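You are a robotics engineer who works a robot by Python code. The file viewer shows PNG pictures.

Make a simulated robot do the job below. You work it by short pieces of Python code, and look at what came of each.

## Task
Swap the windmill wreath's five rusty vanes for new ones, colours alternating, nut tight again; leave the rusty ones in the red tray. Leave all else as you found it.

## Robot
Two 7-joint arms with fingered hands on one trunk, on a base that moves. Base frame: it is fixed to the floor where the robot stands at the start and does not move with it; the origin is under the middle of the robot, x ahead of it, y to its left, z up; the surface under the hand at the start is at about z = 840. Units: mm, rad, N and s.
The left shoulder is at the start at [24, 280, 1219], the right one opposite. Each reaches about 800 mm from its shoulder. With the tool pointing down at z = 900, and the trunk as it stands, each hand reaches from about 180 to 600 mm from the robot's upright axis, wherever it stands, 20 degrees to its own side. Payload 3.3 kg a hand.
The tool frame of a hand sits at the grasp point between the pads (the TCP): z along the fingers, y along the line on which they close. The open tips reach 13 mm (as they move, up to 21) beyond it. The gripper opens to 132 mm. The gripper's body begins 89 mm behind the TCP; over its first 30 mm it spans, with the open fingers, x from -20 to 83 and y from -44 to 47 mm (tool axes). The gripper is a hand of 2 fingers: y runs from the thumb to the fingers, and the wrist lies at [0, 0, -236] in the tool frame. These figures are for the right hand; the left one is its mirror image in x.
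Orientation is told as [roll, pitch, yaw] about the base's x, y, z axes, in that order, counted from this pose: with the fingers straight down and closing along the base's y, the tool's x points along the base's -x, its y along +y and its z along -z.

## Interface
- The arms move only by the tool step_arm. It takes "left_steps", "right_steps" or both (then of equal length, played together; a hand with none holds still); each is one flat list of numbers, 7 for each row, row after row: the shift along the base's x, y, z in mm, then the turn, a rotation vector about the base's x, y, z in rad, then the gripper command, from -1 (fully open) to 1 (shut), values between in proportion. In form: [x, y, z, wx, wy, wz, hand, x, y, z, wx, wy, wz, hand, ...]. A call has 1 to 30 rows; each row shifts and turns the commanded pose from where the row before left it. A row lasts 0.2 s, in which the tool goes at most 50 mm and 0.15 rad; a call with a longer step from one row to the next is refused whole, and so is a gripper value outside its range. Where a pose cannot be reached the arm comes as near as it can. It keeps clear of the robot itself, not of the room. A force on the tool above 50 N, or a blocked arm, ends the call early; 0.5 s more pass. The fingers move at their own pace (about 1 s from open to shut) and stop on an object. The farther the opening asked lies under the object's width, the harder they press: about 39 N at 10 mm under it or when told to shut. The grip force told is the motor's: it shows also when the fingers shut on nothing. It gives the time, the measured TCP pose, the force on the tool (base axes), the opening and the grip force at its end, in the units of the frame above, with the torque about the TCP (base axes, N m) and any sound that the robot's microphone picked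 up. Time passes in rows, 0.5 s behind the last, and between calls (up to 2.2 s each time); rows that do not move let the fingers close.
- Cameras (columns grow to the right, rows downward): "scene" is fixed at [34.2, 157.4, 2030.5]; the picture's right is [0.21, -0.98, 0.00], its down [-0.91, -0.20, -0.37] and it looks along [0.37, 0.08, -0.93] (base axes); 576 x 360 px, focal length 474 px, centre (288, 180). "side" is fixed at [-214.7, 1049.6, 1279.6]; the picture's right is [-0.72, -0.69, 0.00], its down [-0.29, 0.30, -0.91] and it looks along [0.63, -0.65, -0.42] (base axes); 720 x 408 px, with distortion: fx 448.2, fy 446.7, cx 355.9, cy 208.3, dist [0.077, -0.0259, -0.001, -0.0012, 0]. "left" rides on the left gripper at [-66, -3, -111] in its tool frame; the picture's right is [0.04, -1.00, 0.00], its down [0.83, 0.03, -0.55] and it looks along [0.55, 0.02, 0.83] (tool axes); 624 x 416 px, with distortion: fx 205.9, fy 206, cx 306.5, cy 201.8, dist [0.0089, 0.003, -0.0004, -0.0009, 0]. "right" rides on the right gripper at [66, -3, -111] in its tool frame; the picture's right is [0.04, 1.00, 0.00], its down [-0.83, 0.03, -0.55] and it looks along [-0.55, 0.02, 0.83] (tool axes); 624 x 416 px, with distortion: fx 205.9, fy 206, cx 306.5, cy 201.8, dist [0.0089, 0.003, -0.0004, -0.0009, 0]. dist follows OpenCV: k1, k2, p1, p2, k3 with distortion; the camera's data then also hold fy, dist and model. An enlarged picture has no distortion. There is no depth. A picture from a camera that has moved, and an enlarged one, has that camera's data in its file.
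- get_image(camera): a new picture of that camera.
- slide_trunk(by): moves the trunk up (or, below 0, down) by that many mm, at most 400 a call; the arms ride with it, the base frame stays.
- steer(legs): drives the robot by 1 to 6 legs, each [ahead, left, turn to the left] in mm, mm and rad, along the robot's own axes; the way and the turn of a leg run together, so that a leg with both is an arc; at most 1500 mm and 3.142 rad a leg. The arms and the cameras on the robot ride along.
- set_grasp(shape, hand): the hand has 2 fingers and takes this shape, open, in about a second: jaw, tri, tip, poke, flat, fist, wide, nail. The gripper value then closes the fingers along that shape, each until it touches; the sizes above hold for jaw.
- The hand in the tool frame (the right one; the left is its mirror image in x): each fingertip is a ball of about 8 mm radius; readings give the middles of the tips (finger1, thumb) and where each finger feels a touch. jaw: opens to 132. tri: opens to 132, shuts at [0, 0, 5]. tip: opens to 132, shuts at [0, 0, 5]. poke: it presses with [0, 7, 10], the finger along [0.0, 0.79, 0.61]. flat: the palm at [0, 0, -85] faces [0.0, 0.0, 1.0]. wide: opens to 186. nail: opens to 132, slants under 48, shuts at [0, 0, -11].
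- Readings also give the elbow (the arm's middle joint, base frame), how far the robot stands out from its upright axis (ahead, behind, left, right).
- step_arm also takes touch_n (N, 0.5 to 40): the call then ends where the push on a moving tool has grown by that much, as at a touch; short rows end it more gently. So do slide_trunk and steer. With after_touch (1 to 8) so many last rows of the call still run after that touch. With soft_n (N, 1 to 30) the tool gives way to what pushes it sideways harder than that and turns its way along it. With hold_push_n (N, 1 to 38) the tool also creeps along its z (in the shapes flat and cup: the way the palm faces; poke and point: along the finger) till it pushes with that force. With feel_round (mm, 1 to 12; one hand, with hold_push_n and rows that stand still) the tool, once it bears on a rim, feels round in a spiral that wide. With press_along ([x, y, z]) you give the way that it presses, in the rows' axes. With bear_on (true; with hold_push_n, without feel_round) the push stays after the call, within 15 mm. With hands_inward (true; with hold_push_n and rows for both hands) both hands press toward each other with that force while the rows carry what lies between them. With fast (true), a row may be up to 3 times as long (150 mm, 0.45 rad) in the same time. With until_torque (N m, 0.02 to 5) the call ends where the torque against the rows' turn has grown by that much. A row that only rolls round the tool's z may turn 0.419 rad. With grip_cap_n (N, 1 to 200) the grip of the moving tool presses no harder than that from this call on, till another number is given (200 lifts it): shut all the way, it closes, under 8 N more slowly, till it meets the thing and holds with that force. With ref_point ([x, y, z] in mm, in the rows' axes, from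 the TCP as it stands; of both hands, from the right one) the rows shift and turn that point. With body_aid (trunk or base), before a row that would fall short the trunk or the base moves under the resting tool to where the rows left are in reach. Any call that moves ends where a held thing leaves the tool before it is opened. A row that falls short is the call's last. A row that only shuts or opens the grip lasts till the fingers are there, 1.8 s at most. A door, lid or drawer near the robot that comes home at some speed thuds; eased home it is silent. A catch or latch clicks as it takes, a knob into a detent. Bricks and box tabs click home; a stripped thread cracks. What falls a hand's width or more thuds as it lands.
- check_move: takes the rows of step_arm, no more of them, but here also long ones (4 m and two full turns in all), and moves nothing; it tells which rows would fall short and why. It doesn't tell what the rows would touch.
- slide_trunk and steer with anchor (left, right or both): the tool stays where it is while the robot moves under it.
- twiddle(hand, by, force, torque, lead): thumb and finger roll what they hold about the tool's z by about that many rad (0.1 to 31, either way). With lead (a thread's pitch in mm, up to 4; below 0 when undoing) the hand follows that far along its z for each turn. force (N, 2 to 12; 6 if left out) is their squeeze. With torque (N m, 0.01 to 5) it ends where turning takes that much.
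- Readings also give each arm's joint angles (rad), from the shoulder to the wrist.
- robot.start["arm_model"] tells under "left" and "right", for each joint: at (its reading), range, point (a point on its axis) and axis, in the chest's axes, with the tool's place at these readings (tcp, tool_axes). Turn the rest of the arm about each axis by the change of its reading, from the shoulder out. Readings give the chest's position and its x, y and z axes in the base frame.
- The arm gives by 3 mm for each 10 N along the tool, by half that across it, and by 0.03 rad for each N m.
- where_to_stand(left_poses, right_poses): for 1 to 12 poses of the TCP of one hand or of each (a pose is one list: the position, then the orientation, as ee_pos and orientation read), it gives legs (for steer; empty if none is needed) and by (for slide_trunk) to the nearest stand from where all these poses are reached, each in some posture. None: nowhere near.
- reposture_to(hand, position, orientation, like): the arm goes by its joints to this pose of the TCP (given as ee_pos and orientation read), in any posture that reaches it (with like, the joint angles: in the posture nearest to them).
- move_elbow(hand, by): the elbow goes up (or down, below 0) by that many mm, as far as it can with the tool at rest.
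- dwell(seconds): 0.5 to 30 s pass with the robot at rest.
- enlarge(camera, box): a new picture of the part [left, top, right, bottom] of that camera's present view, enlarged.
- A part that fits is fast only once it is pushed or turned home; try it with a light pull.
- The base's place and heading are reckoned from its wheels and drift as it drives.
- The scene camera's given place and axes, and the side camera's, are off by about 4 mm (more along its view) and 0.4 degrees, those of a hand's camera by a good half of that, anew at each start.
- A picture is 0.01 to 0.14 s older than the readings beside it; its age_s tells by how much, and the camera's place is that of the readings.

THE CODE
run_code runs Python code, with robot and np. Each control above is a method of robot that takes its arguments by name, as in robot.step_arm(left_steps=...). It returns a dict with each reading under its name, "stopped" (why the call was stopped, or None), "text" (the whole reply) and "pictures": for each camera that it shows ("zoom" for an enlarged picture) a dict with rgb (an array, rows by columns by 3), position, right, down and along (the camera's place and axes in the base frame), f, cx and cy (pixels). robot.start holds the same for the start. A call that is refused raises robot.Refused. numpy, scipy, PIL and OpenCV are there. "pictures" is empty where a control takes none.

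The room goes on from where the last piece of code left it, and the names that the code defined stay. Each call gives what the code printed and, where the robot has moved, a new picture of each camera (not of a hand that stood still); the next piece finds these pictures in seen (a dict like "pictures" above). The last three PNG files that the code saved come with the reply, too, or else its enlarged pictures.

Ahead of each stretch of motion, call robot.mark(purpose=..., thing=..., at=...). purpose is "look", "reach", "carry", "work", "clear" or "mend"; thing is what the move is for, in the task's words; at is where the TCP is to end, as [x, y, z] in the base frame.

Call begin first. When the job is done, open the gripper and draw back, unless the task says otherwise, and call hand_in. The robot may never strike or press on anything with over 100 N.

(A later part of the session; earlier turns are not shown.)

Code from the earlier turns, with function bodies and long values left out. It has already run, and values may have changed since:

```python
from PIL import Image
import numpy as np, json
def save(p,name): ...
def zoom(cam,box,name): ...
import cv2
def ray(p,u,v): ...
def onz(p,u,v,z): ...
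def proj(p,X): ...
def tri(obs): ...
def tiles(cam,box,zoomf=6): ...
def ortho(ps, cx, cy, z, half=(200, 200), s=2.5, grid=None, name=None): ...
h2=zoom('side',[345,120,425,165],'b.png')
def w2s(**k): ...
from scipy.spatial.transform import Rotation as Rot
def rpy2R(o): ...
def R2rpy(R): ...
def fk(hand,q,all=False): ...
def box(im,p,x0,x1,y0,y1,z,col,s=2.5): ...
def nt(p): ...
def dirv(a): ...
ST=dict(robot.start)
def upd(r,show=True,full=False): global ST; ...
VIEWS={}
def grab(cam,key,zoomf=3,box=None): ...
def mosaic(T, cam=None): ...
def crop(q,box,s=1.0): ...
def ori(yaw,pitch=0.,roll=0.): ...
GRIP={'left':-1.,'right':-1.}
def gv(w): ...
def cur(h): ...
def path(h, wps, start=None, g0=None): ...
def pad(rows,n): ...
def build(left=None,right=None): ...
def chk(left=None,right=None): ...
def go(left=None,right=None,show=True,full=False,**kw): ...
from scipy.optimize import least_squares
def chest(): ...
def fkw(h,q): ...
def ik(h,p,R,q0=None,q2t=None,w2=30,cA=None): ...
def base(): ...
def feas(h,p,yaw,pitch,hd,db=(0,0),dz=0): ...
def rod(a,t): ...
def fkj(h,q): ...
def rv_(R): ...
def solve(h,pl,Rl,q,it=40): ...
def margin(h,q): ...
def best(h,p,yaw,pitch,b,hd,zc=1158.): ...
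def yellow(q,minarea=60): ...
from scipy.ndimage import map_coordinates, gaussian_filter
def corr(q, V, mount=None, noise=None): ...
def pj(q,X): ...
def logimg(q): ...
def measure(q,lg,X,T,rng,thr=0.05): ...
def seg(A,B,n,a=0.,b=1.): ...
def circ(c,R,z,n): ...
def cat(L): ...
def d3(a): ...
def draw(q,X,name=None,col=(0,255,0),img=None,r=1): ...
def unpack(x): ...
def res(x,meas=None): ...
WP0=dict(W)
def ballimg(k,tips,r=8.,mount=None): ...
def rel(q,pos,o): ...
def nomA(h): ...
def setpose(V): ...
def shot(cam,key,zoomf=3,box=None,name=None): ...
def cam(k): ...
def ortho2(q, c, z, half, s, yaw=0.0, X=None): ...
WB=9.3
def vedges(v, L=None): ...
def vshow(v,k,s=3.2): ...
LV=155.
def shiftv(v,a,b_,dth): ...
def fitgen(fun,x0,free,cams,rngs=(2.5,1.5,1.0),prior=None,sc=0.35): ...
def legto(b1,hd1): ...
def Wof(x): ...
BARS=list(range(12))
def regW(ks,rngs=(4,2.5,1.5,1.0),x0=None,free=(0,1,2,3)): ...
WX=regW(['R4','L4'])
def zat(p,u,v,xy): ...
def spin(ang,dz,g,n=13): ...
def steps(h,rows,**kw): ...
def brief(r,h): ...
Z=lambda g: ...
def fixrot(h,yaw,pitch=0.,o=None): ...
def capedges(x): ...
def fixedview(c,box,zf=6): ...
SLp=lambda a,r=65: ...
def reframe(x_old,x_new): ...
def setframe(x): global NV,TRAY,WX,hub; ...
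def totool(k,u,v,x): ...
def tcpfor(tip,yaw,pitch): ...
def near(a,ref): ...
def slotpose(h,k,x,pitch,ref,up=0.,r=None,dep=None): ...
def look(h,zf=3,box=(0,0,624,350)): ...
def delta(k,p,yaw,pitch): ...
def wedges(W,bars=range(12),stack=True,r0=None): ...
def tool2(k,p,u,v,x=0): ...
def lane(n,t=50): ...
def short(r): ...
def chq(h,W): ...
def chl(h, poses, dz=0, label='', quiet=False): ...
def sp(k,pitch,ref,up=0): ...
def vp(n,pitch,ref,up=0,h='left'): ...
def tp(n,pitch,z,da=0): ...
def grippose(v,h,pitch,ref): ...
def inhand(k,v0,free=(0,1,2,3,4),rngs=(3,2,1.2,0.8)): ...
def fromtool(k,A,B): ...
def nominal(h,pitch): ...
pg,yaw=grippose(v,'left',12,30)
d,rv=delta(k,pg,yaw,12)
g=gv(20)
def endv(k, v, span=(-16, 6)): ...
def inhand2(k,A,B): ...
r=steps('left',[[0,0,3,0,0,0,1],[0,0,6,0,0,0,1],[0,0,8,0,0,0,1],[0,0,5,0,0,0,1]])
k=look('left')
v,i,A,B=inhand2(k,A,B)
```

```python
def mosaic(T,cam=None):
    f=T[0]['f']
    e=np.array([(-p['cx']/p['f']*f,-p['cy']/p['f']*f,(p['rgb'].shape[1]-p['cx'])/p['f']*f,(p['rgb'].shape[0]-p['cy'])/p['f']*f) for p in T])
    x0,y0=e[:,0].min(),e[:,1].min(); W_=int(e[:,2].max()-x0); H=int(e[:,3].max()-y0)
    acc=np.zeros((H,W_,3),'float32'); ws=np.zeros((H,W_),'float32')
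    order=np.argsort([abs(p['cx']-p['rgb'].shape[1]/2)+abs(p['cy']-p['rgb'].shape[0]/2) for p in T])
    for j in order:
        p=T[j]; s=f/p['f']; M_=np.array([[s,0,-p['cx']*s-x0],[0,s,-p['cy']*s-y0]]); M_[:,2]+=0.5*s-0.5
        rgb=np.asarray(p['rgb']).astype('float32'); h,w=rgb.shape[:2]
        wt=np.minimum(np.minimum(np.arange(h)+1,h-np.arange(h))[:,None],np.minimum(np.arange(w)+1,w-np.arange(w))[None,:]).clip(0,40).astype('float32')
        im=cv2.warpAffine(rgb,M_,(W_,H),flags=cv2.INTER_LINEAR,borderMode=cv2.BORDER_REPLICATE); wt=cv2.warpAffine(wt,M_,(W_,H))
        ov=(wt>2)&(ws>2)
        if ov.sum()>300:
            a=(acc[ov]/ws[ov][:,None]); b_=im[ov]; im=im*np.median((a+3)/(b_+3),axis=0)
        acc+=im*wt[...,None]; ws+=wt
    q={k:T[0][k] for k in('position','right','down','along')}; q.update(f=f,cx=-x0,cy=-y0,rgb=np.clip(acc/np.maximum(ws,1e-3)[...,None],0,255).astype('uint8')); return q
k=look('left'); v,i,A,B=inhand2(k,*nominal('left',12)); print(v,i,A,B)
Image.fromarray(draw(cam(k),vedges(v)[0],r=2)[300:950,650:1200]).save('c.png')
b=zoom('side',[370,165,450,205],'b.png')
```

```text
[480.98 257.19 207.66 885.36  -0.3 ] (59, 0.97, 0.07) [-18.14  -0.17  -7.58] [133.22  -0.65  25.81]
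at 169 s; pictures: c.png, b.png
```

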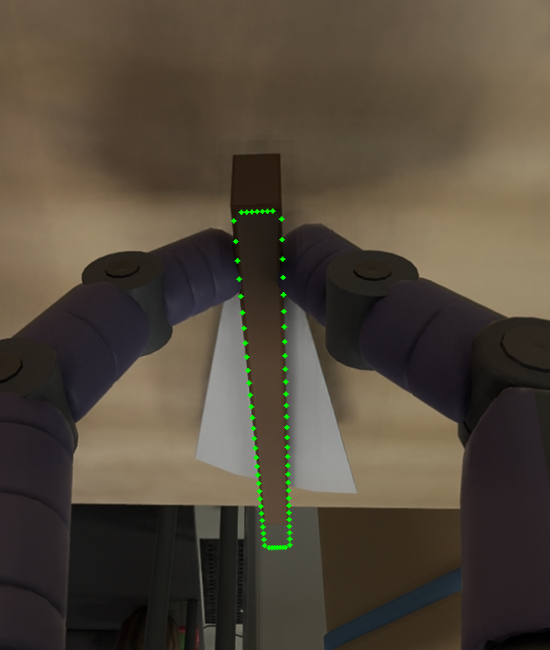

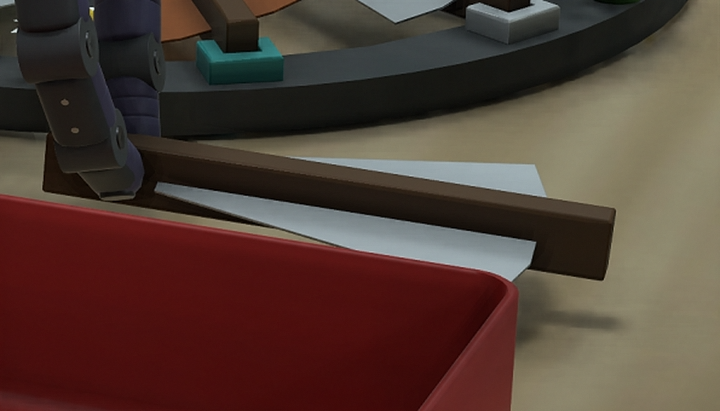

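```python
def endv(k,v,span=(-16,6),dbg=False):
    q=cam(k); lg=logimg(q); sl=np.arange(span[0],span[1],0.05); e=d3(v[2]); l=d3(v[2]+90); o=np.array([v[0],v[1],v[3]])
    P=o+LV*(np.cos(np.radians(sl))[:,None]*e+np.sin(np.radians(sl))[:,None]*np.array([0,0,1.]))
    col=0
    for a in(-2,0,2):
        u,_=pj(q,P+a*l); col=col+np.stack([map_coordinates(lg[...,c],[u[:,1]-.5,u[:,0]-.5],order=1,mode='nearest') for c in range(3)],1)/3
    gr=np.linalg.norm(col[12:]-col[:-12],axis=1)
    if dbg: print(gr[::8].round(2))
    for j in range(10,len(gr)-1):
        if gr[j]>0.13 and gr[j]>=gr[max(j-12,0):j+13].max(): return sl[j+6]
    return None
print(endv(k,v,dbg=True))
v,i,A,B=inhand2(k,*nominal('left',12)); print(v,i,A,B)
Image.fromarray(cv2.resize(draw(cam(k),vedges(v)[0][::3],r=1)[700:900,830:1030],None,fx=3,fy=3,interpolation=cv2.INTER_CUBIC)).save('c.png')
```

```text
[0.02 0.01 0.01 0.01 0.   0.01 0.   0.01 0.01 0.02 0.01 0.02 0.01 0.01
 0.01 0.01 0.01 0.01 0.01 0.01 0.01 0.01 0.01 0.   0.   0.01 0.01 0.
 0.01 0.02 0.15 0.15 0.01 0.   0.01 0.01 0.01 0.02 0.01 0.   0.01 0.01
 0.01 0.01 0.02 0.01 0.01 0.02 0.01 0.01 0.   0.01 0.01 0.01]
-3.4999999999998224
[481.97 257.71 207.56 886.81  -3.81] (72, 0.99, 0.18) [-18.92  -0.17  -9.23] [130.11  -0.4   33.38]
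at 169 s; pictures: c.png
```

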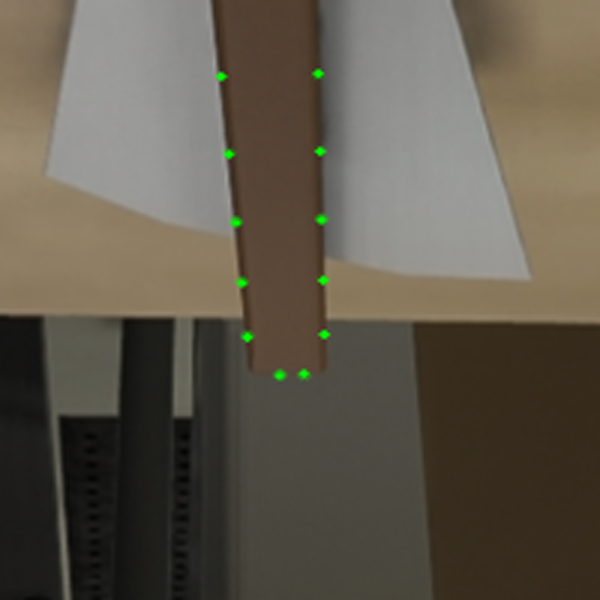

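```python
RI=WP0['ro']-LV
def vane_to_tcp(h,A,B,k_,x,pitch,ref,up_outer,dr=0.):
    # TCP pose that lines the held vane up with slot k_, outer top end up_outer above its seat
    a=x[2]+30*k_; y=near(a+(180 if h=='left' else 0),ref)
    for it in range(3):
        e=ori(y,pitch)@(B-A); y+=((a-np.degrees(np.arctan2(e[1],e[0]))+180)%360-180)
    Rt=ori(y,pitch); e=Rt@(B-A)/LV; n=np.cross(e,np.cross([0,0,1.],e)); n/=np.linalg.norm(n)
    Bb=Rt@B-18*n   # lower outer corner
    p=np.array([*(x[:2]+(WP0['ro']+dr)*dirv(a)),WP0['zb']+x[3]-18+up_outer])-Bb
    return p,y
p,yaw=vane_to_tcp('left',A,B,9,WX,12,112,13); print(p,yaw); c0=cur('left')
Lw=[dict(d=[2,0,25],v=25),dict(d=[14,-16,38],v=42),dict(p=[*(c0[:2]+0.88*(p[:2]-c0[:2])),948],yaw=yaw-6,pitch=12,v=40),dict(p=[p[0],p[1],930],yaw=yaw,v=28),dict(p=p,v=14)]
if chq('left',Lw+[dict(d=[0,0,-20])]):
    r=go(left=Lw); print(r['left_fingertips'],r.get('left_touch'))
    k=look('left'); x=regW([k],(3,2,1.2,1)); v,i,A,B=inhand2(k,A,B); print(v,i,A,B)
    img=draw(cam(k),wedges(Wof(x),BARS,False)[0],col=(255,255,0)); Image.fromarray(draw(cam(k),vedges(v)[0],img=img)[150:950,450:1400]).save('a.png')
    b=zoom('side',[370,120,440,160],'b.png')
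```

```text
[686.97 -38.66 893.68] 112.227797046908
20 every row is in reach
t 174.0 stopped: None
  left [687.4, -38.5, 893.6] [0.0, 0.208, 1.958] F [0.4, -0.3, -0.8] T [0.0, 0.01, 0.02] w 5.9 g 14.2
  right [448.0, -416.9, 1077.5] [0.005, 0.0, 0.844] F [-1.1, -0.4, 0.3] T [0.0, -0.01, -0.01] w 132.0 g 0.0
[[0.8, 10.3, 4.3], [0.2, -9.1, 4.0]] [[-0.4, 5.1, 4.1], [-0.9, -4.6, 3.5]]
['l113'] [665.53  14.79  22.3   -1.01] (255, 0.72, 0.19)
[678.81 -19.81 292.33 899.72  -5.75] (71, 0.99, 0.1) [-20.03  -0.11 -11.8 ] [127.64  -0.75  35.29]
at 174 s; pictures: scene, left, side, a.png, b.png
```

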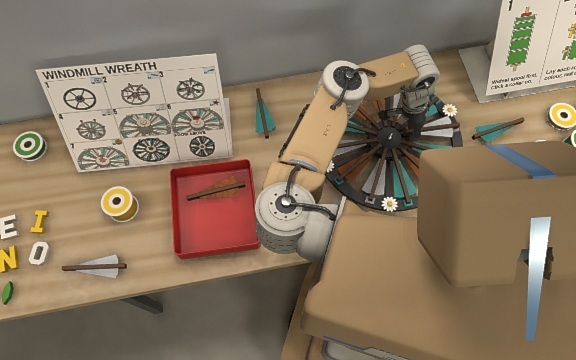

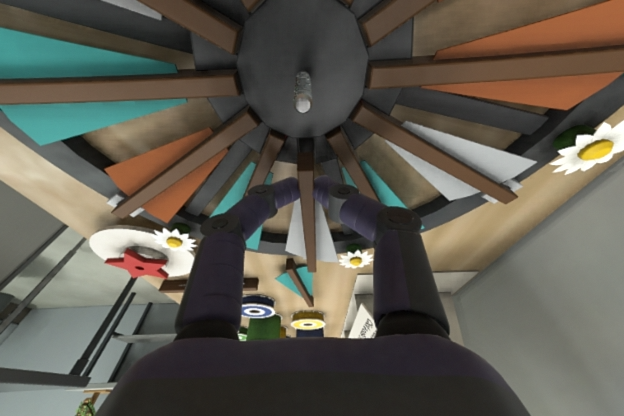

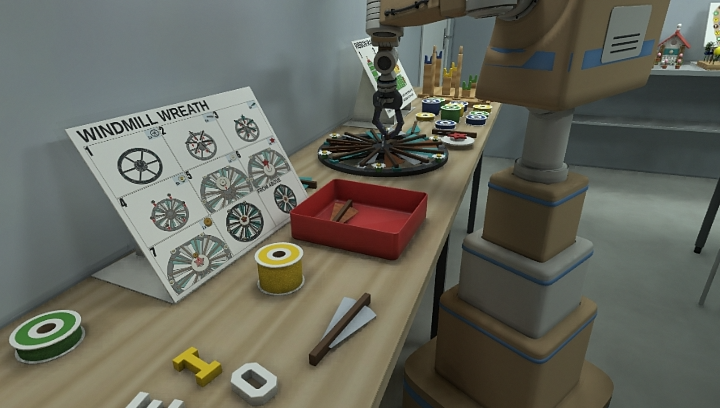

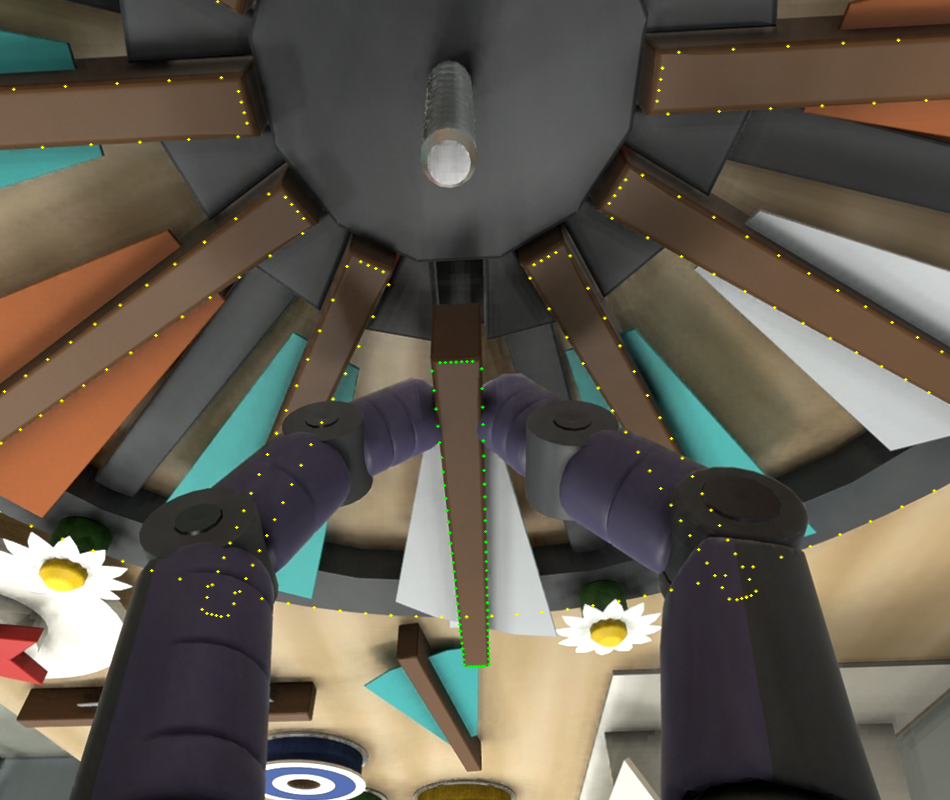

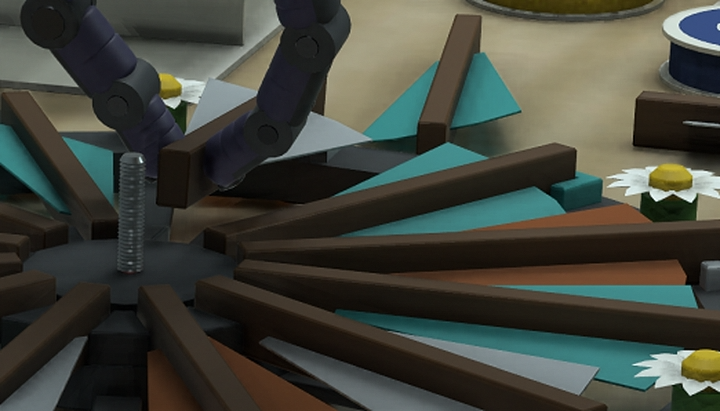

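```python
def sideshot(): return fixedview('side',[312,108,460,182],6)
qsd=sideshot()
def camadj(q,y):
    dR=Rot.from_rotvec(np.array(y[3:])*1e-3).as_matrix(); c=np.array([665,15,870.]); o=dict(q); logimg(q); o['lg']=q['lg']
    o.update(position=c+dR@(q['position']-c)+y[:3],right=dR@q['right'],down=dR@q['down'],along=dR@q['along']); return o
XREF=np.array([665.3,14.9,22.3,0.])
def fitcam(q,y0,bars,rngs=(6,4,2.5,1.5,1.0)):
    y=np.array(y0,float); X,T=wedges(Wof(XREF),bars,False)
    for rng in rngs:
        um,n,ok=measure(camadj(q,y),logimg(q),X,T,rng)
        def f(z_,raw=False):
            p,z=pj(camadj(q,z_),X[ok]); e=((p-um[ok])*n[ok]).sum(1)*z/q['f']
            return e if raw else np.r_[np.sign(e)*np.sqrt(np.log1p((e/(0.3*max(rng,1)))**2)),z_/np.array([10,10,10,8,8,12])]
        y=least_squares(f,y).x; e=f(y,True)
    return y,(len(e),np.mean(abs(e)<0.4).round(2),np.median(abs(e)).round(2))
# start from the stud's place
ps=b; Xs=zat(ps,131,157,XREF[:2]); print(Xs, zat(h2,341,124,XREF[:2]))
y0=np.r_[XREF[:2]-Xs[:2],2.0,0,0,-10]
YS,i=fitcam(qsd,y0,BARS,(2.5,1.5,1.0,1.0)); print(YS,i)
Image.fromarray(draw(camadj(qsd,YS),wedges(Wof(XREF),BARS,False)[0])[80:480,0:950]).save('a.png')
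```

```text
[667.28  16.59 901.81] [666.85  16.22 907.64]
[-0.7  -2.    2.49  0.3  -2.48 -7.93] (591, np.float64(0.76), np.float64(0.18))
at 174 s; pictures: a.png
```

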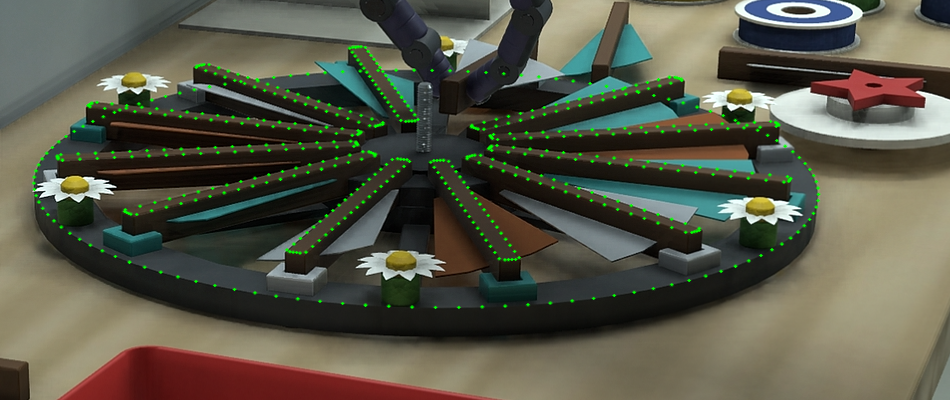

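```python
def toref(q,x):
    dR=rod(np.array([0,0,1.]),np.radians(XREF[2]-x[2])); o=dict(q)
    o.update(position=np.array([XREF[0],XREF[1],0])+dR@(q['position']-np.array([x[0],x[1],x[3]])),right=dR@q['right'],down=dR@q['down'],along=dR@q['along']); return o
def v2ref(v,x):
    f,da=reframe(x,XREF); return np.array([*f(v),v[2]+da,v[3]-x[3],v[4]])
def ref2v(v,x):
    f,da=reframe(XREF,x); return np.array([*f(v),v[2]+da,v[3]+x[3],v[4]])
def vframe(v):
    l=d3(v[2]+90); e=d3(v[2])*np.cos(np.radians(v[4]))+np.array([0,0,np.sin(np.radians(v[4]))]); return np.array([v[0],v[1],v[3]]),e,l,np.cross(e,l)
def vedges2(v):
    o,e,l,n=vframe(v); L=[vedges(v)]
    L+= [seg(o-18*n-3*l,o-18*n+3*l,8)]+[seg(o-3*n+s*WB/2*l,o-15*n+s*WB/2*l,5) for s in(1,-1)]
    return cat(L)
def report(v,k_):
    o,e,l,n=vframe(v); a=XREF[2]+30*k_; c=np.array([XREF[0],XREF[1],WP0['zb']-18]); out=[]
    for P in(o-18*n,o+LV*e-18*n): out.append([(P-c)@d3(a),(P-c)@d3(a+90),(P-c)[2]])
    out=np.array(out); out[0,0]-=RI; out[1,0]-=WP0['ro']; print('inner (radial,left,up)',out[0],' outer',out[1]); return out
def toolAB(k,v):
    V=VIEWS[k]; Rt=rpy2R(V['ori']); o,e,l,n=vframe(v); return Rt.T@(o-V['pos']),Rt.T@(o+LV*e-V['pos'])
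qh=toref(cam(k),x); qsr=camadj(qsd,YS)
vr=v2ref(v,x); report(vr,9)
vj,i=fitgen(vedges2,vr,range(5),[qh,qsr],(3,2,1.2,0.8),prior=[5,5,5,5,5]); print(vj,i); report(vj,9); print(toolAB(k,ref2v(vj,x)))
im=draw(qsr,vedges2(vj)[0]); Image.fromarray(cv2.resize(im[90:260,380:620],None,fx=4,fy=4,interpolation=cv2.INTER_CUBIC)).save('a.png')
im=draw(qh,vedges2(vj)[0]); Image.fromarray(cv2.resize(im[380:850,820:1020],None,fx=2,fy=2,interpolation=cv2.INTER_CUBIC)).save('b.png')
```

```text
inner (radial,left,up) [-0.5  -0.85 25.7 ]  outer [-1.28 -0.76 10.16]
[679.54 -22.56 292.37 896.55  -4.8 ] (152, 0.89, 0.17)
inner (radial,left,up) [ 2.82 -1.04 21.49]  outer [ 2.27 -0.85  8.52]
(array([-17.94,   0.08,  -7.08]), array([130.49,  -0.68,  37.54]))
at 174 s; pictures: a.png, b.png
```

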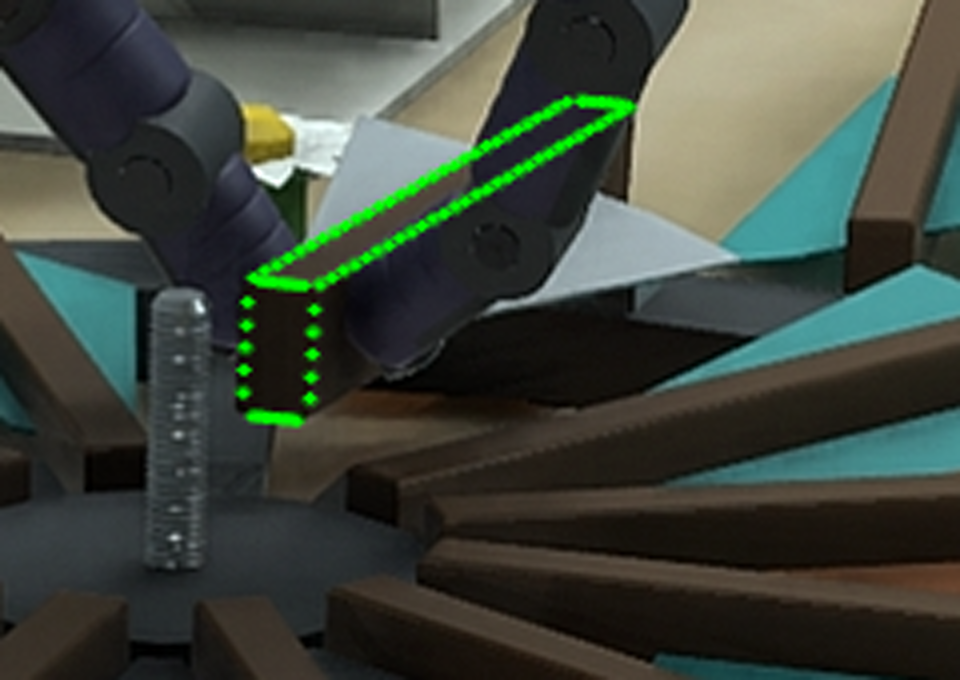

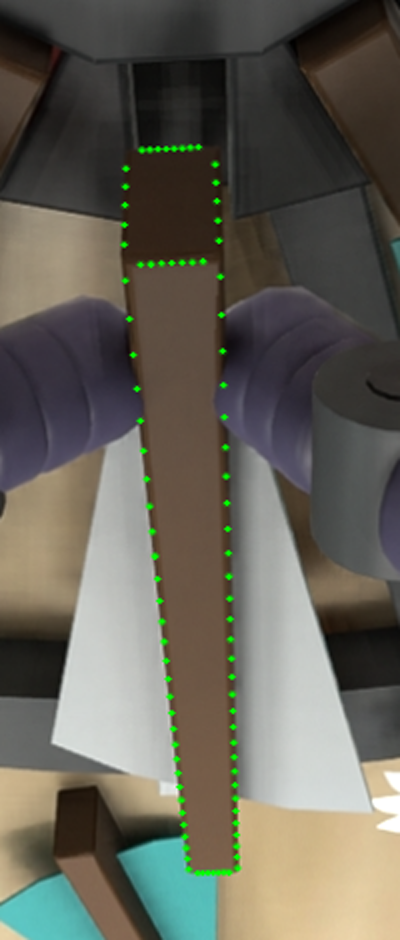

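```python
def joint(h,A,B,k_,extra=None,show=True,sidemask=None):
    global qsd
    k=look(h); x=regW([k],(3,2,1.2,1)); qh=toref(cam(k),x); qsd=sideshot(); qsr=camadj(qsd,YS)
    v=fromtool(k,A,B); v,i=fitgen(vedges,v,(0,1,2),[cam(k)],(3,2),prior=[3,3,3]); s=endv(k,v,(v[4]-5,v[4]+8))
    if s is not None: v[4]=s
    vj,i=fitgen(vedges2,v2ref(v,x),range(5),[qh,qsr],(2.5,1.6,1.1,0.8),prior=[5,5,5,3,5]); print(vj,i); rep=report(vj,k_); A,B=toolAB(k,ref2v(vj,x)); print('in hand',A,B)
    if show:
        ims=[]
        for q in(qsr,qh):
            X=vedges2(vj)[0]; u=pj(q,X)[0]; c=(u.min(0)+u.max(0))/2; hw=np.maximum((u.max(0)-u.min(0))/2+45,[110,80]); l,t=np.maximum((c-hw).astype(int),0); r_,b_=(c+hw).astype(int)
            s=560/(b_-t) if q is qh else min(560/(b_-t),3.2); o=crop(q,[l,t,r_,b_],s); im=draw(o,X[::2]); ims.append(np.pad(im,((0,max(0,562-im.shape[0])),(0,0),(0,0)))[:562])
        Image.fromarray(np.hstack(ims)).save('j.png')
    return k,x,vj,rep,A,B
def slotmove(k_,rad,lat,up): return list(rad*d3(WX[2]+30*k_)+lat*d3(WX[2]+30*k_+90)+np.array([0,0,up]))
A,B=toolAB(k,ref2v(vj,x))
robot.mark(purpose='carry',thing='new grey vane',at=[686,-36,879])
r=steps('left',[slotmove(9,-3.3,0.95,0)+[0,0,0,1],slotmove(9,0,0,-1)+[0,0,0,1]]+[slotmove(9,0,0,-2.5)+[0,0,0,1]]*3,touch_n=3); brief(r,'left')
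k,x,vj,rep,A,B=joint('left',A,B,9)
```

```text
175.3 None [687.9, -35.2, 885.5] [-0.002, 0.209, 1.958] F [0.0, 0.2, 0.5] mean None T [0.02, 0.0, 0.0] w 5.9 g 14.1 q7 -0.169 []
['l114'] [664.59  14.22  22.34  -0.37] (255, 0.73, 0.19)
[679.8  -18.57 292.29 888.91  -5.02] (149, 0.81, 0.16)
inner (radial,left,up) [-0.85  0.71 13.86]  outer [-1.44  0.69  0.3 ]
in hand [-17.79   0.17  -6.98] [130.43  -0.6   38.32]
at 175 s; pictures: scene, left, side, j.png
```

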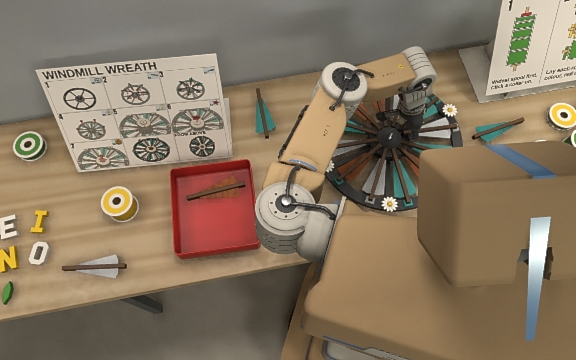

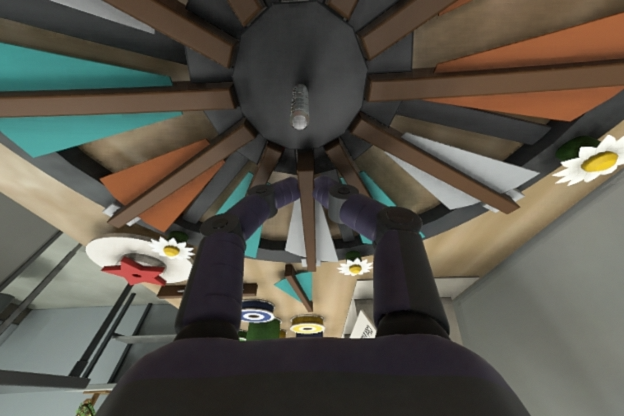

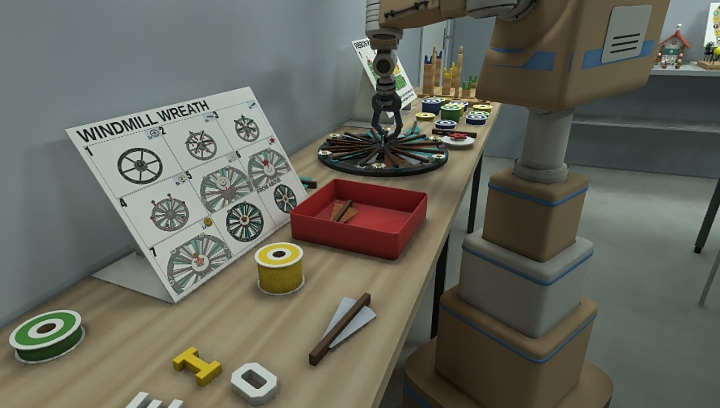

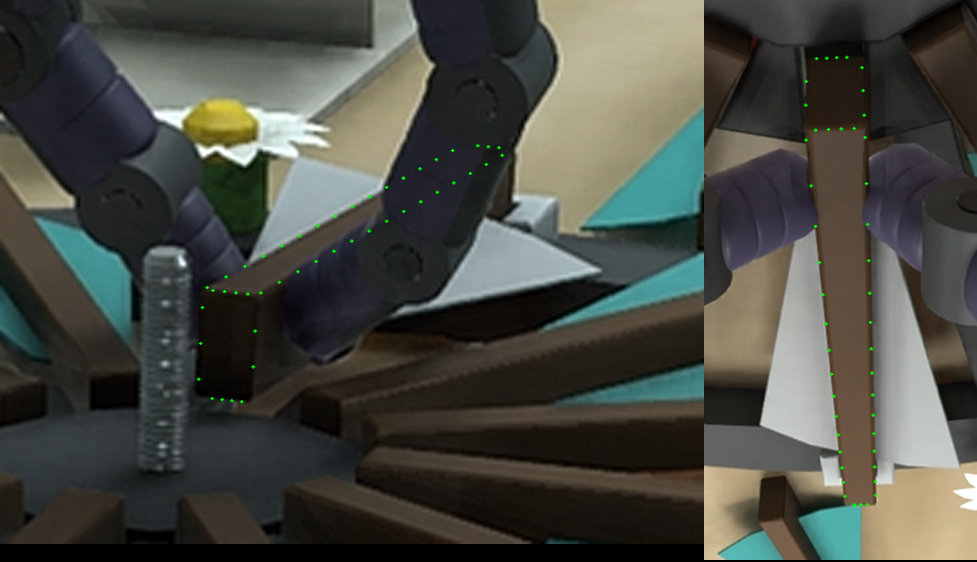

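```python
r=steps('left',[slotmove(9,0.3,-0.6,-1)+[0,0,0,1]]+[slotmove(9,0,0,-2)+[0,0,0,1]]*4,touch_n=2.5); brief(r,'left'); print(r['left_fingertips'],r.get('left_touch'))
k,x,vj,rep,A,B=joint('left',A,B,9)
```

```text
176.7 stopped in row 5 (left hand): the force on the tool changed by as much as was asked; the commanded pose now lies on the row's line, as far along as the tool got [686.9, -34.8, 881.2] [-0.002, 0.209, 1.958] F [0.0, -0.4, 0.7] mean None T [0.01, -0.02, 0.0] w 5.9 g 14.1 q7 -0.175 []
[[0.8, 10.3, 4.3], [0.2, -9.1, 4.0]] [[-0.3, 4.3, 4.6], [0.1, -4.3, 3.8]]
['l115'] [666.51  15.52  22.31   1.25] (252, 0.69, 0.22)
[679.56 -18.37 292.03 883.81  -3.09] (143, 0.82, 0.18)
inner (radial,left,up) [-0.52  0.57  8.71]  outer [-0.75 -0.16  0.34]
in hand [-18.23   0.05  -6.67] [131.43   0.05  33.67]
at 177 s; pictures: scene, left, side, j.png
```

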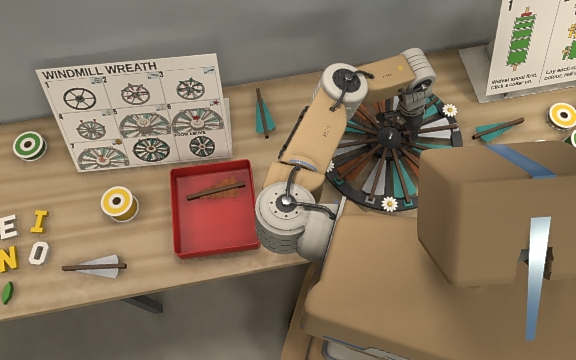

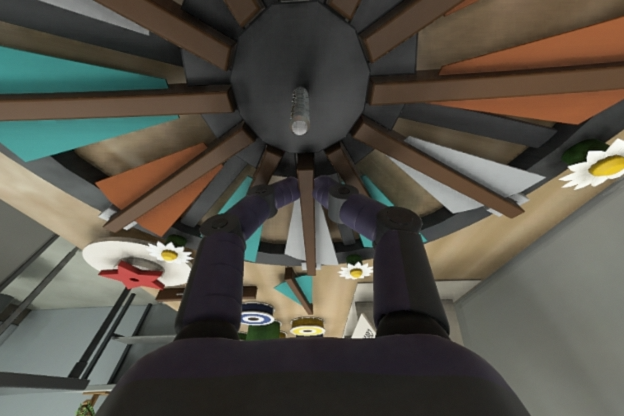

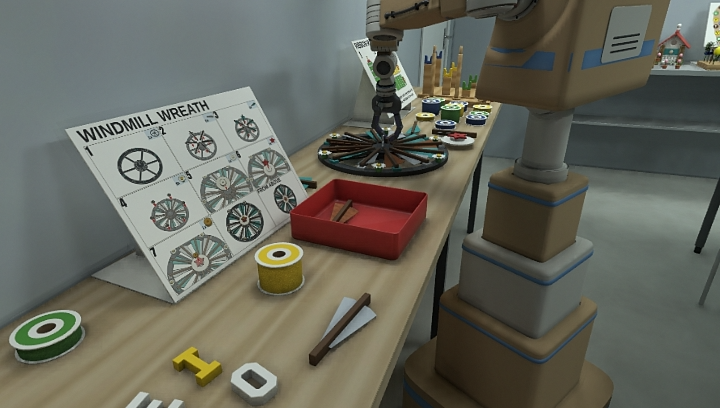

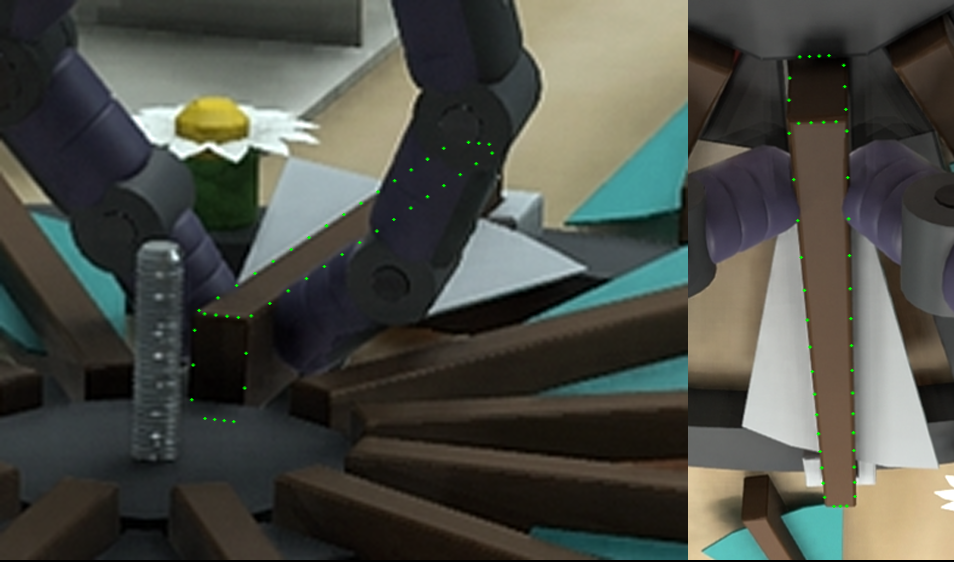

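```python
r=steps('left',[slotmove(9,0.3,-0.7,0)+[0,0,0,1]]+[slotmove(9,0,0,-1.2)+[0,0,0,1]]*4,touch_n=2.5); brief(r,'left'); print(r['left_fingertips'],r.get('left_touch'))
k,x,vj,rep,A,B=joint('left',A,B,9)
a=zoom('left',[275,130,340,185],'a.png')
```

```text
178.0 stopped in row 4 (left hand): the force on the tool changed by as much as was asked; the commanded pose now lies on the row's line, as far along as the tool got [685.8, -35.2, 880.9] [-0.002, 0.209, 1.958] F [0.4, 0.9, 0.1] mean None T [0.04, -0.04, 0.04] w 5.9 g 13.8 q7 -0.173 []
[[0.8, 10.3, 4.3], [0.2, -9.1, 4.0]] [[0.0, 4.6, 5.9], [0.5, -4.7, 4.2]]
['l116'] [666.34  15.51  22.26  -1.27] (250, 0.7, 0.25)
[679.1  -18.89 292.09 883.74  -3.06] (148, 0.74, 0.25)
inner (radial,left,up) [-0.2  -0.05  8.64]  outer [-0.43 -0.61  0.36]
in hand [-18.12  -0.18  -6.28] [131.63  -0.18  33.72]
at 178 s; pictures: scene, side, j.png, a.png
```

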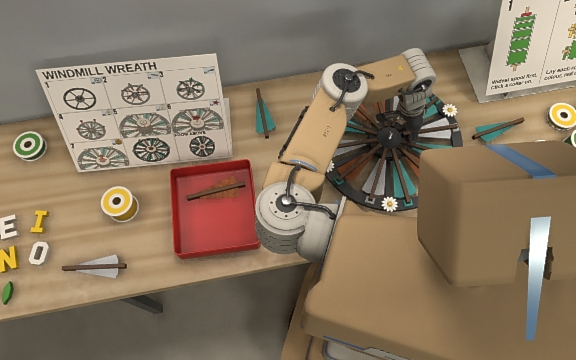

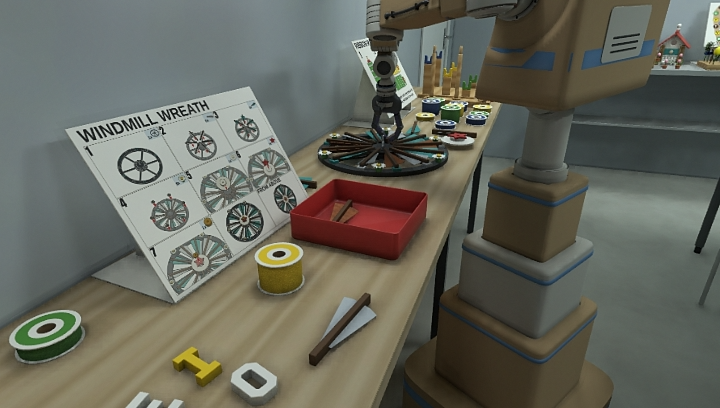

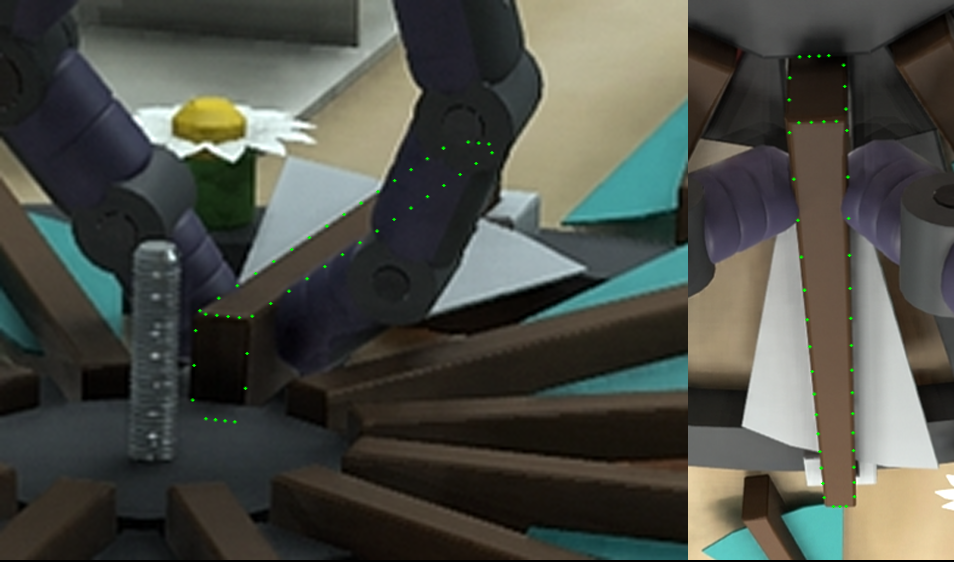

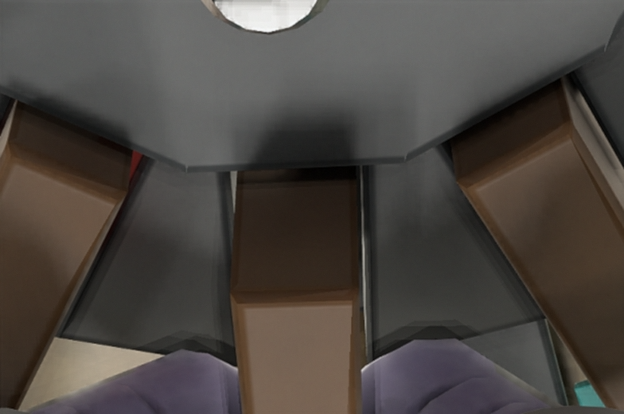

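```python
robot.mark(purpose='clear',thing='new grey vane',at=[686,-35,895])
r=steps('left',[Z(gv(14)),Z(gv(14))]); brief(r,'left'); print(r['left_fingertips'],r.get('left_touch'))
def seated(h,k_,k=None):
    k=k or look(h); x=regW([k],(3,2,1.2,1)); qh=toref(cam(k),x); qsr=camadj(sideshot(),YS); a=XREF[2]+30*k_
    v0=[*(XREF[:2]+RI*dirv(a)),a,WP0['zb'],0]
    vj,i=fitgen(vedges,v0,range(5),[qh,qsr],(2.5,1.6,1.1,0.8),prior=[3,3,3,3,3]); print(i); report(vj,k_)
    ims=[]
    for q in(qsr,qh):
        X=vedges(v0)[0]; u=pj(q,X)[0]; c=(u.min(0)+u.max(0))/2; hw=np.maximum((u.max(0)-u.min(0))/2+45,[110,80]); l,t=np.maximum((c-hw).astype(int),0); r_,b_=(c+hw).astype(int)
        s=560/(b_-t) if q is qh else min(560/(b_-t),3.2); o=crop(q,[l,t,r_,b_],s); im=draw(o,X[::2]); ims.append(np.pad(im,((0,max(0,562-im.shape[0])),(0,0),(0,0)))[:562])
    Image.fromarray(np.hstack(ims)).save('j.png'); return k,x
k,x=seated('left',9)
```

```text
179.3 None [685.5, -35.7, 880.7] [-0.002, 0.209, 1.958] F [-0.5, -0.2, -1.2] mean [0.14, 0.4, 0.5] T [-0.02, -0.03, -0.01] w 13.9 g 0.1 q7 -0.173 []
[[-0.4, 15.9, 4.5], [-0.3, -14.9, 5.2]] None
['l117'] [666.82  15.84  22.26  -1.05] (247, 0.74, 0.25)
(117, 0.9, 0.15)
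inner (radial,left,up) [-0.22  0.35 -0.05]  outer [-0.22 -0.37  0.3 ]
at 179 s; pictures: scene, left, side, j.png
```

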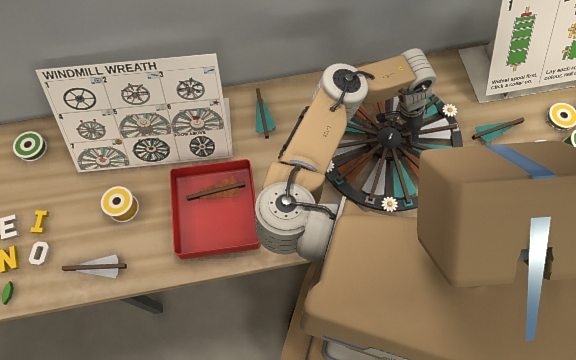

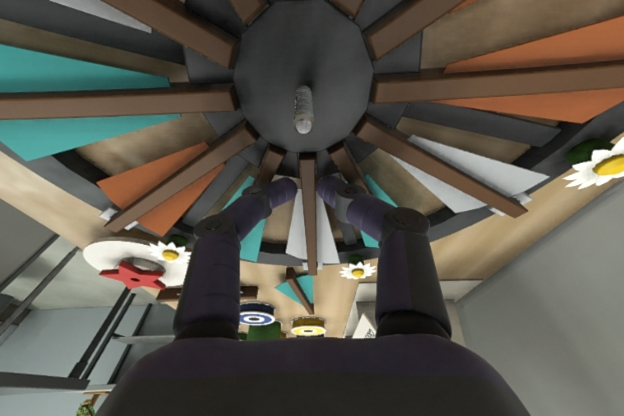

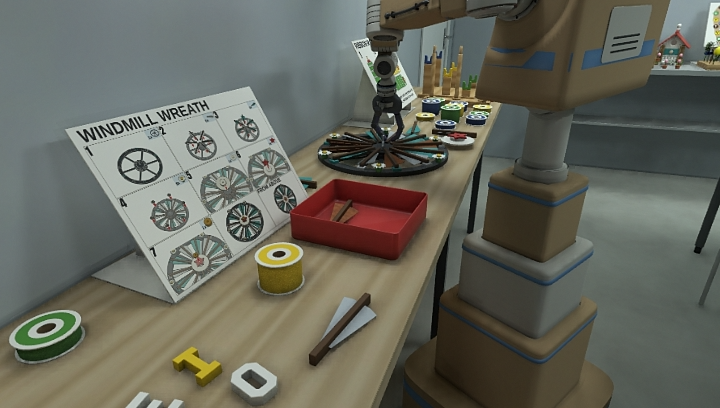

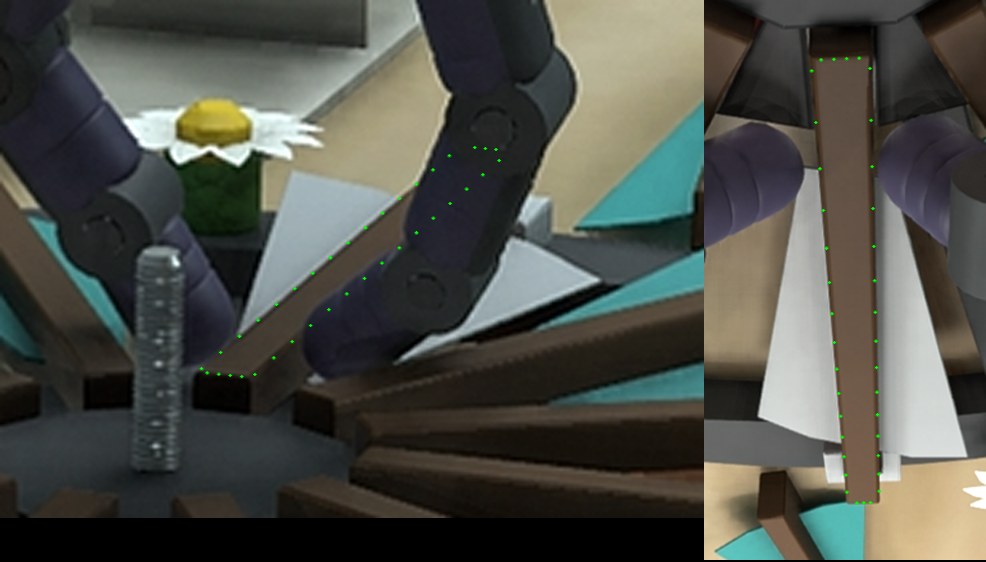

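```python
BARS=sorted(BARS+[9]); XA=[np.array([665.2,14.9,22.31]),np.array([665.5,14.8,22.3]),np.array([664.6,14.2,22.34]),np.array([666.5,15.5,22.31]),np.array([666.3,15.5,22.26])]; setframe(np.mean(XA,0))
def rusty_hover(k_,pitch,ref,pre):
    p,yaw=slotpose('left',k_,WX,pitch,ref,up=15,r=63.4,dep=4.6)
    Lw=pre(p,yaw)
    if not chq('left',Lw+[dict(d=[0,0,-15])]): return None
    robot.mark(purpose='reach',thing='rusty vane',at=list(p-[0,0,15]))
    r=go(left=Lw); print(r['left_fingertips'])
    return r
def rusty_grip(k_,pitch,ref,cap=12):
    k=look('left'); x=regW([k],(3,2,1.2,1)); pg,yaw=slotpose('left',k_,x,pitch,ref,r=63.4,dep=4.6); d,rv=delta(k,pg,yaw,pitch)
    ft=np.array(ST['left_fingertips']); off=ori(yaw,pitch)[:,1]*ft[:,1].mean()*0.6; d=d-off; print(d,rv*1000); g=GRIP['left']
    r=steps('left',[[d[0],d[1],-2,*rv,g]]+[[0,0,(d[2]+2)/3,0,0,0,g]]*3,touch_n=3); brief(r,'left'); print(r['left_fingertips'],r.get('left_touch'))
    k=look('left'); x=regW([k],(3,2,1.2,1)); pg,yaw=slotpose('left',k_,x,pitch,ref,r=63.4,dep=4.6); d,rv=delta(k,pg,yaw,pitch); print('left over',d)
    return k,x,d
r=rusty_hover(7,5,52,lambda p,yaw:[dict(d=[0,0,14],v=14),dict(p=p+[0,0,4],yaw=yaw,pitch=5,g=gv(17.5)),dict(p=p,v=10)])
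if r and not r['stopped']:
    k,x,d=rusty_grip(7,5,52); a=zoom('left',[240,130,380,240],'a.png')
```

```text
11 every row is in reach
t 181.6 stopped: None
  left [628.1, -35.8, 890.9] [0.003, 0.089, 0.91] F [0.4, -0.7, -0.4] T [-0.01, 0.0, -0.01] w 17.5 g 0.1
  right [448.1, -417.0, 1077.5] [0.005, 0.0, 0.844] F [-0.2, -0.8, 0.1] T [-0.01, 0.01, 0.01] w 132.0 g 0.1
[[0.4, 17.4, 5.3], [-0.1, -16.9, 4.2]]
['l118'] [667.05  14.65  21.99  -1.38] (287, 0.61, 0.29)
[  0.64   0.95 -15.99] [-0.48 -0.76 -0.48]
182.8 None [627.7, -36.5, 874.9] [0.002, 0.087, 0.914] F [0.1, 0.3, 0.7] mean None T [-0.01, 0.01, 0.02] w 17.3 g 0.0 q7 -0.965 []
[[0.4, 17.4, 5.3], [-0.1, -16.9, 4.2]] [[-3.3, 31.1, 1.2], None]
['l119'] [666.67  14.7   22.13  -0.18] (269, 0.6, 0.29)
left over [-0.35  0.84  0.34]
at 183 s; pictures: scene, left, side, a.png
```

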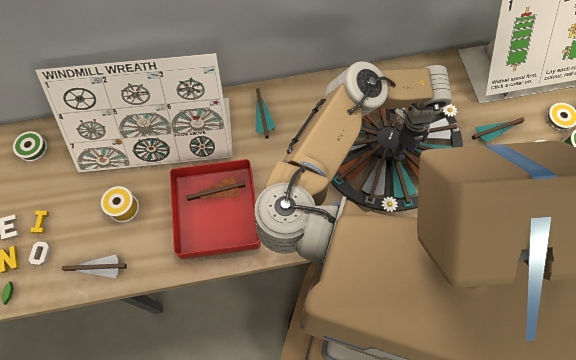

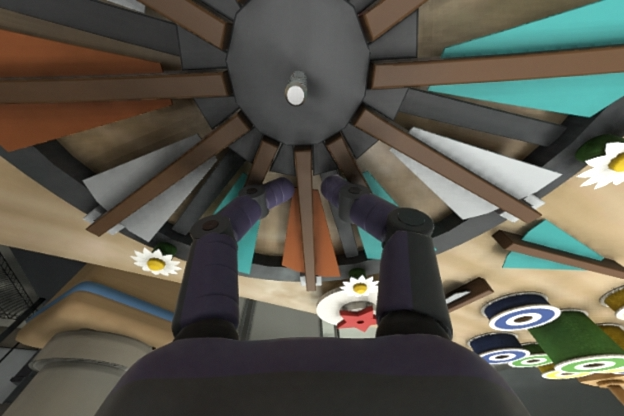

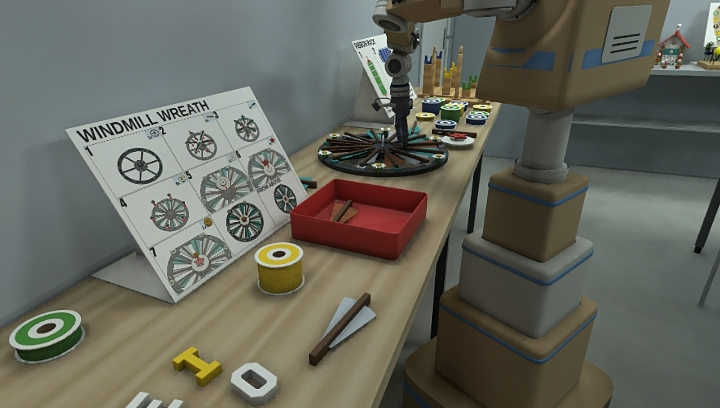

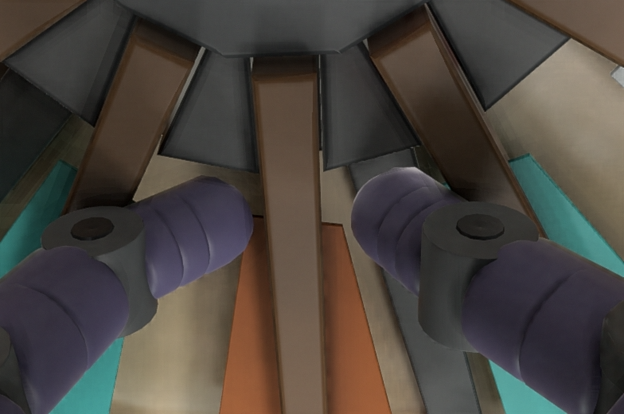

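```python
def pinch_lift(d,cap=12):
    r=steps('left',[[d[0],d[1],0,0,0,0,1],Z(1),Z(1),Z(1)],grip_cap_n=cap); brief(r,'left'); print(r['left_fingertips'],r.get('left_touch'))
    c=cur('left'); robot.mark(purpose='carry',thing='rusty vane',at=[c[0],c[1],c[2]+24])
    r=steps('left',[[0,0,z,0,0,0,1] for z in(2,4,6,6,6)],touch_n=5); brief(r,'left'); print(r['left_fingertips'],r.get('left_touch'))
    return r
r=pinch_lift(d)
a=zoom('left',[200,110,420,320],'a.png'); b=zoom('side',[365,110,465,165],'b.png')
```

```text
184.3 None [628.6, -34.3, 875.0] [0.001, 0.087, 0.914] F [1.7, 1.2, -0.8] mean [0.99, 1.37, 0.33] T [0.03, -0.04, 0.09] w 8.6 g 12.0 q7 -0.962 []
[[0.0, 11.2, 5.1], [0.1, -9.8, 4.3]] [[-0.3, 6.0, 4.9], [2.8, -5.9, 5.7]]
185.8 None [627.9, -34.2, 899.5] [0.0, 0.088, 0.912] F [-0.7, -0.1, 0.3] mean None T [0.02, -0.03, 0.05] w 7.3 g 5.4 q7 -0.932 []
[[0.0, 11.2, 5.1], [0.3, -11.1, 4.2]] [[0.2, 6.0, 5.1], [2.0, -7.0, 6.0]]
at 186 s; pictures: scene, left, side, a.png, b.png
```

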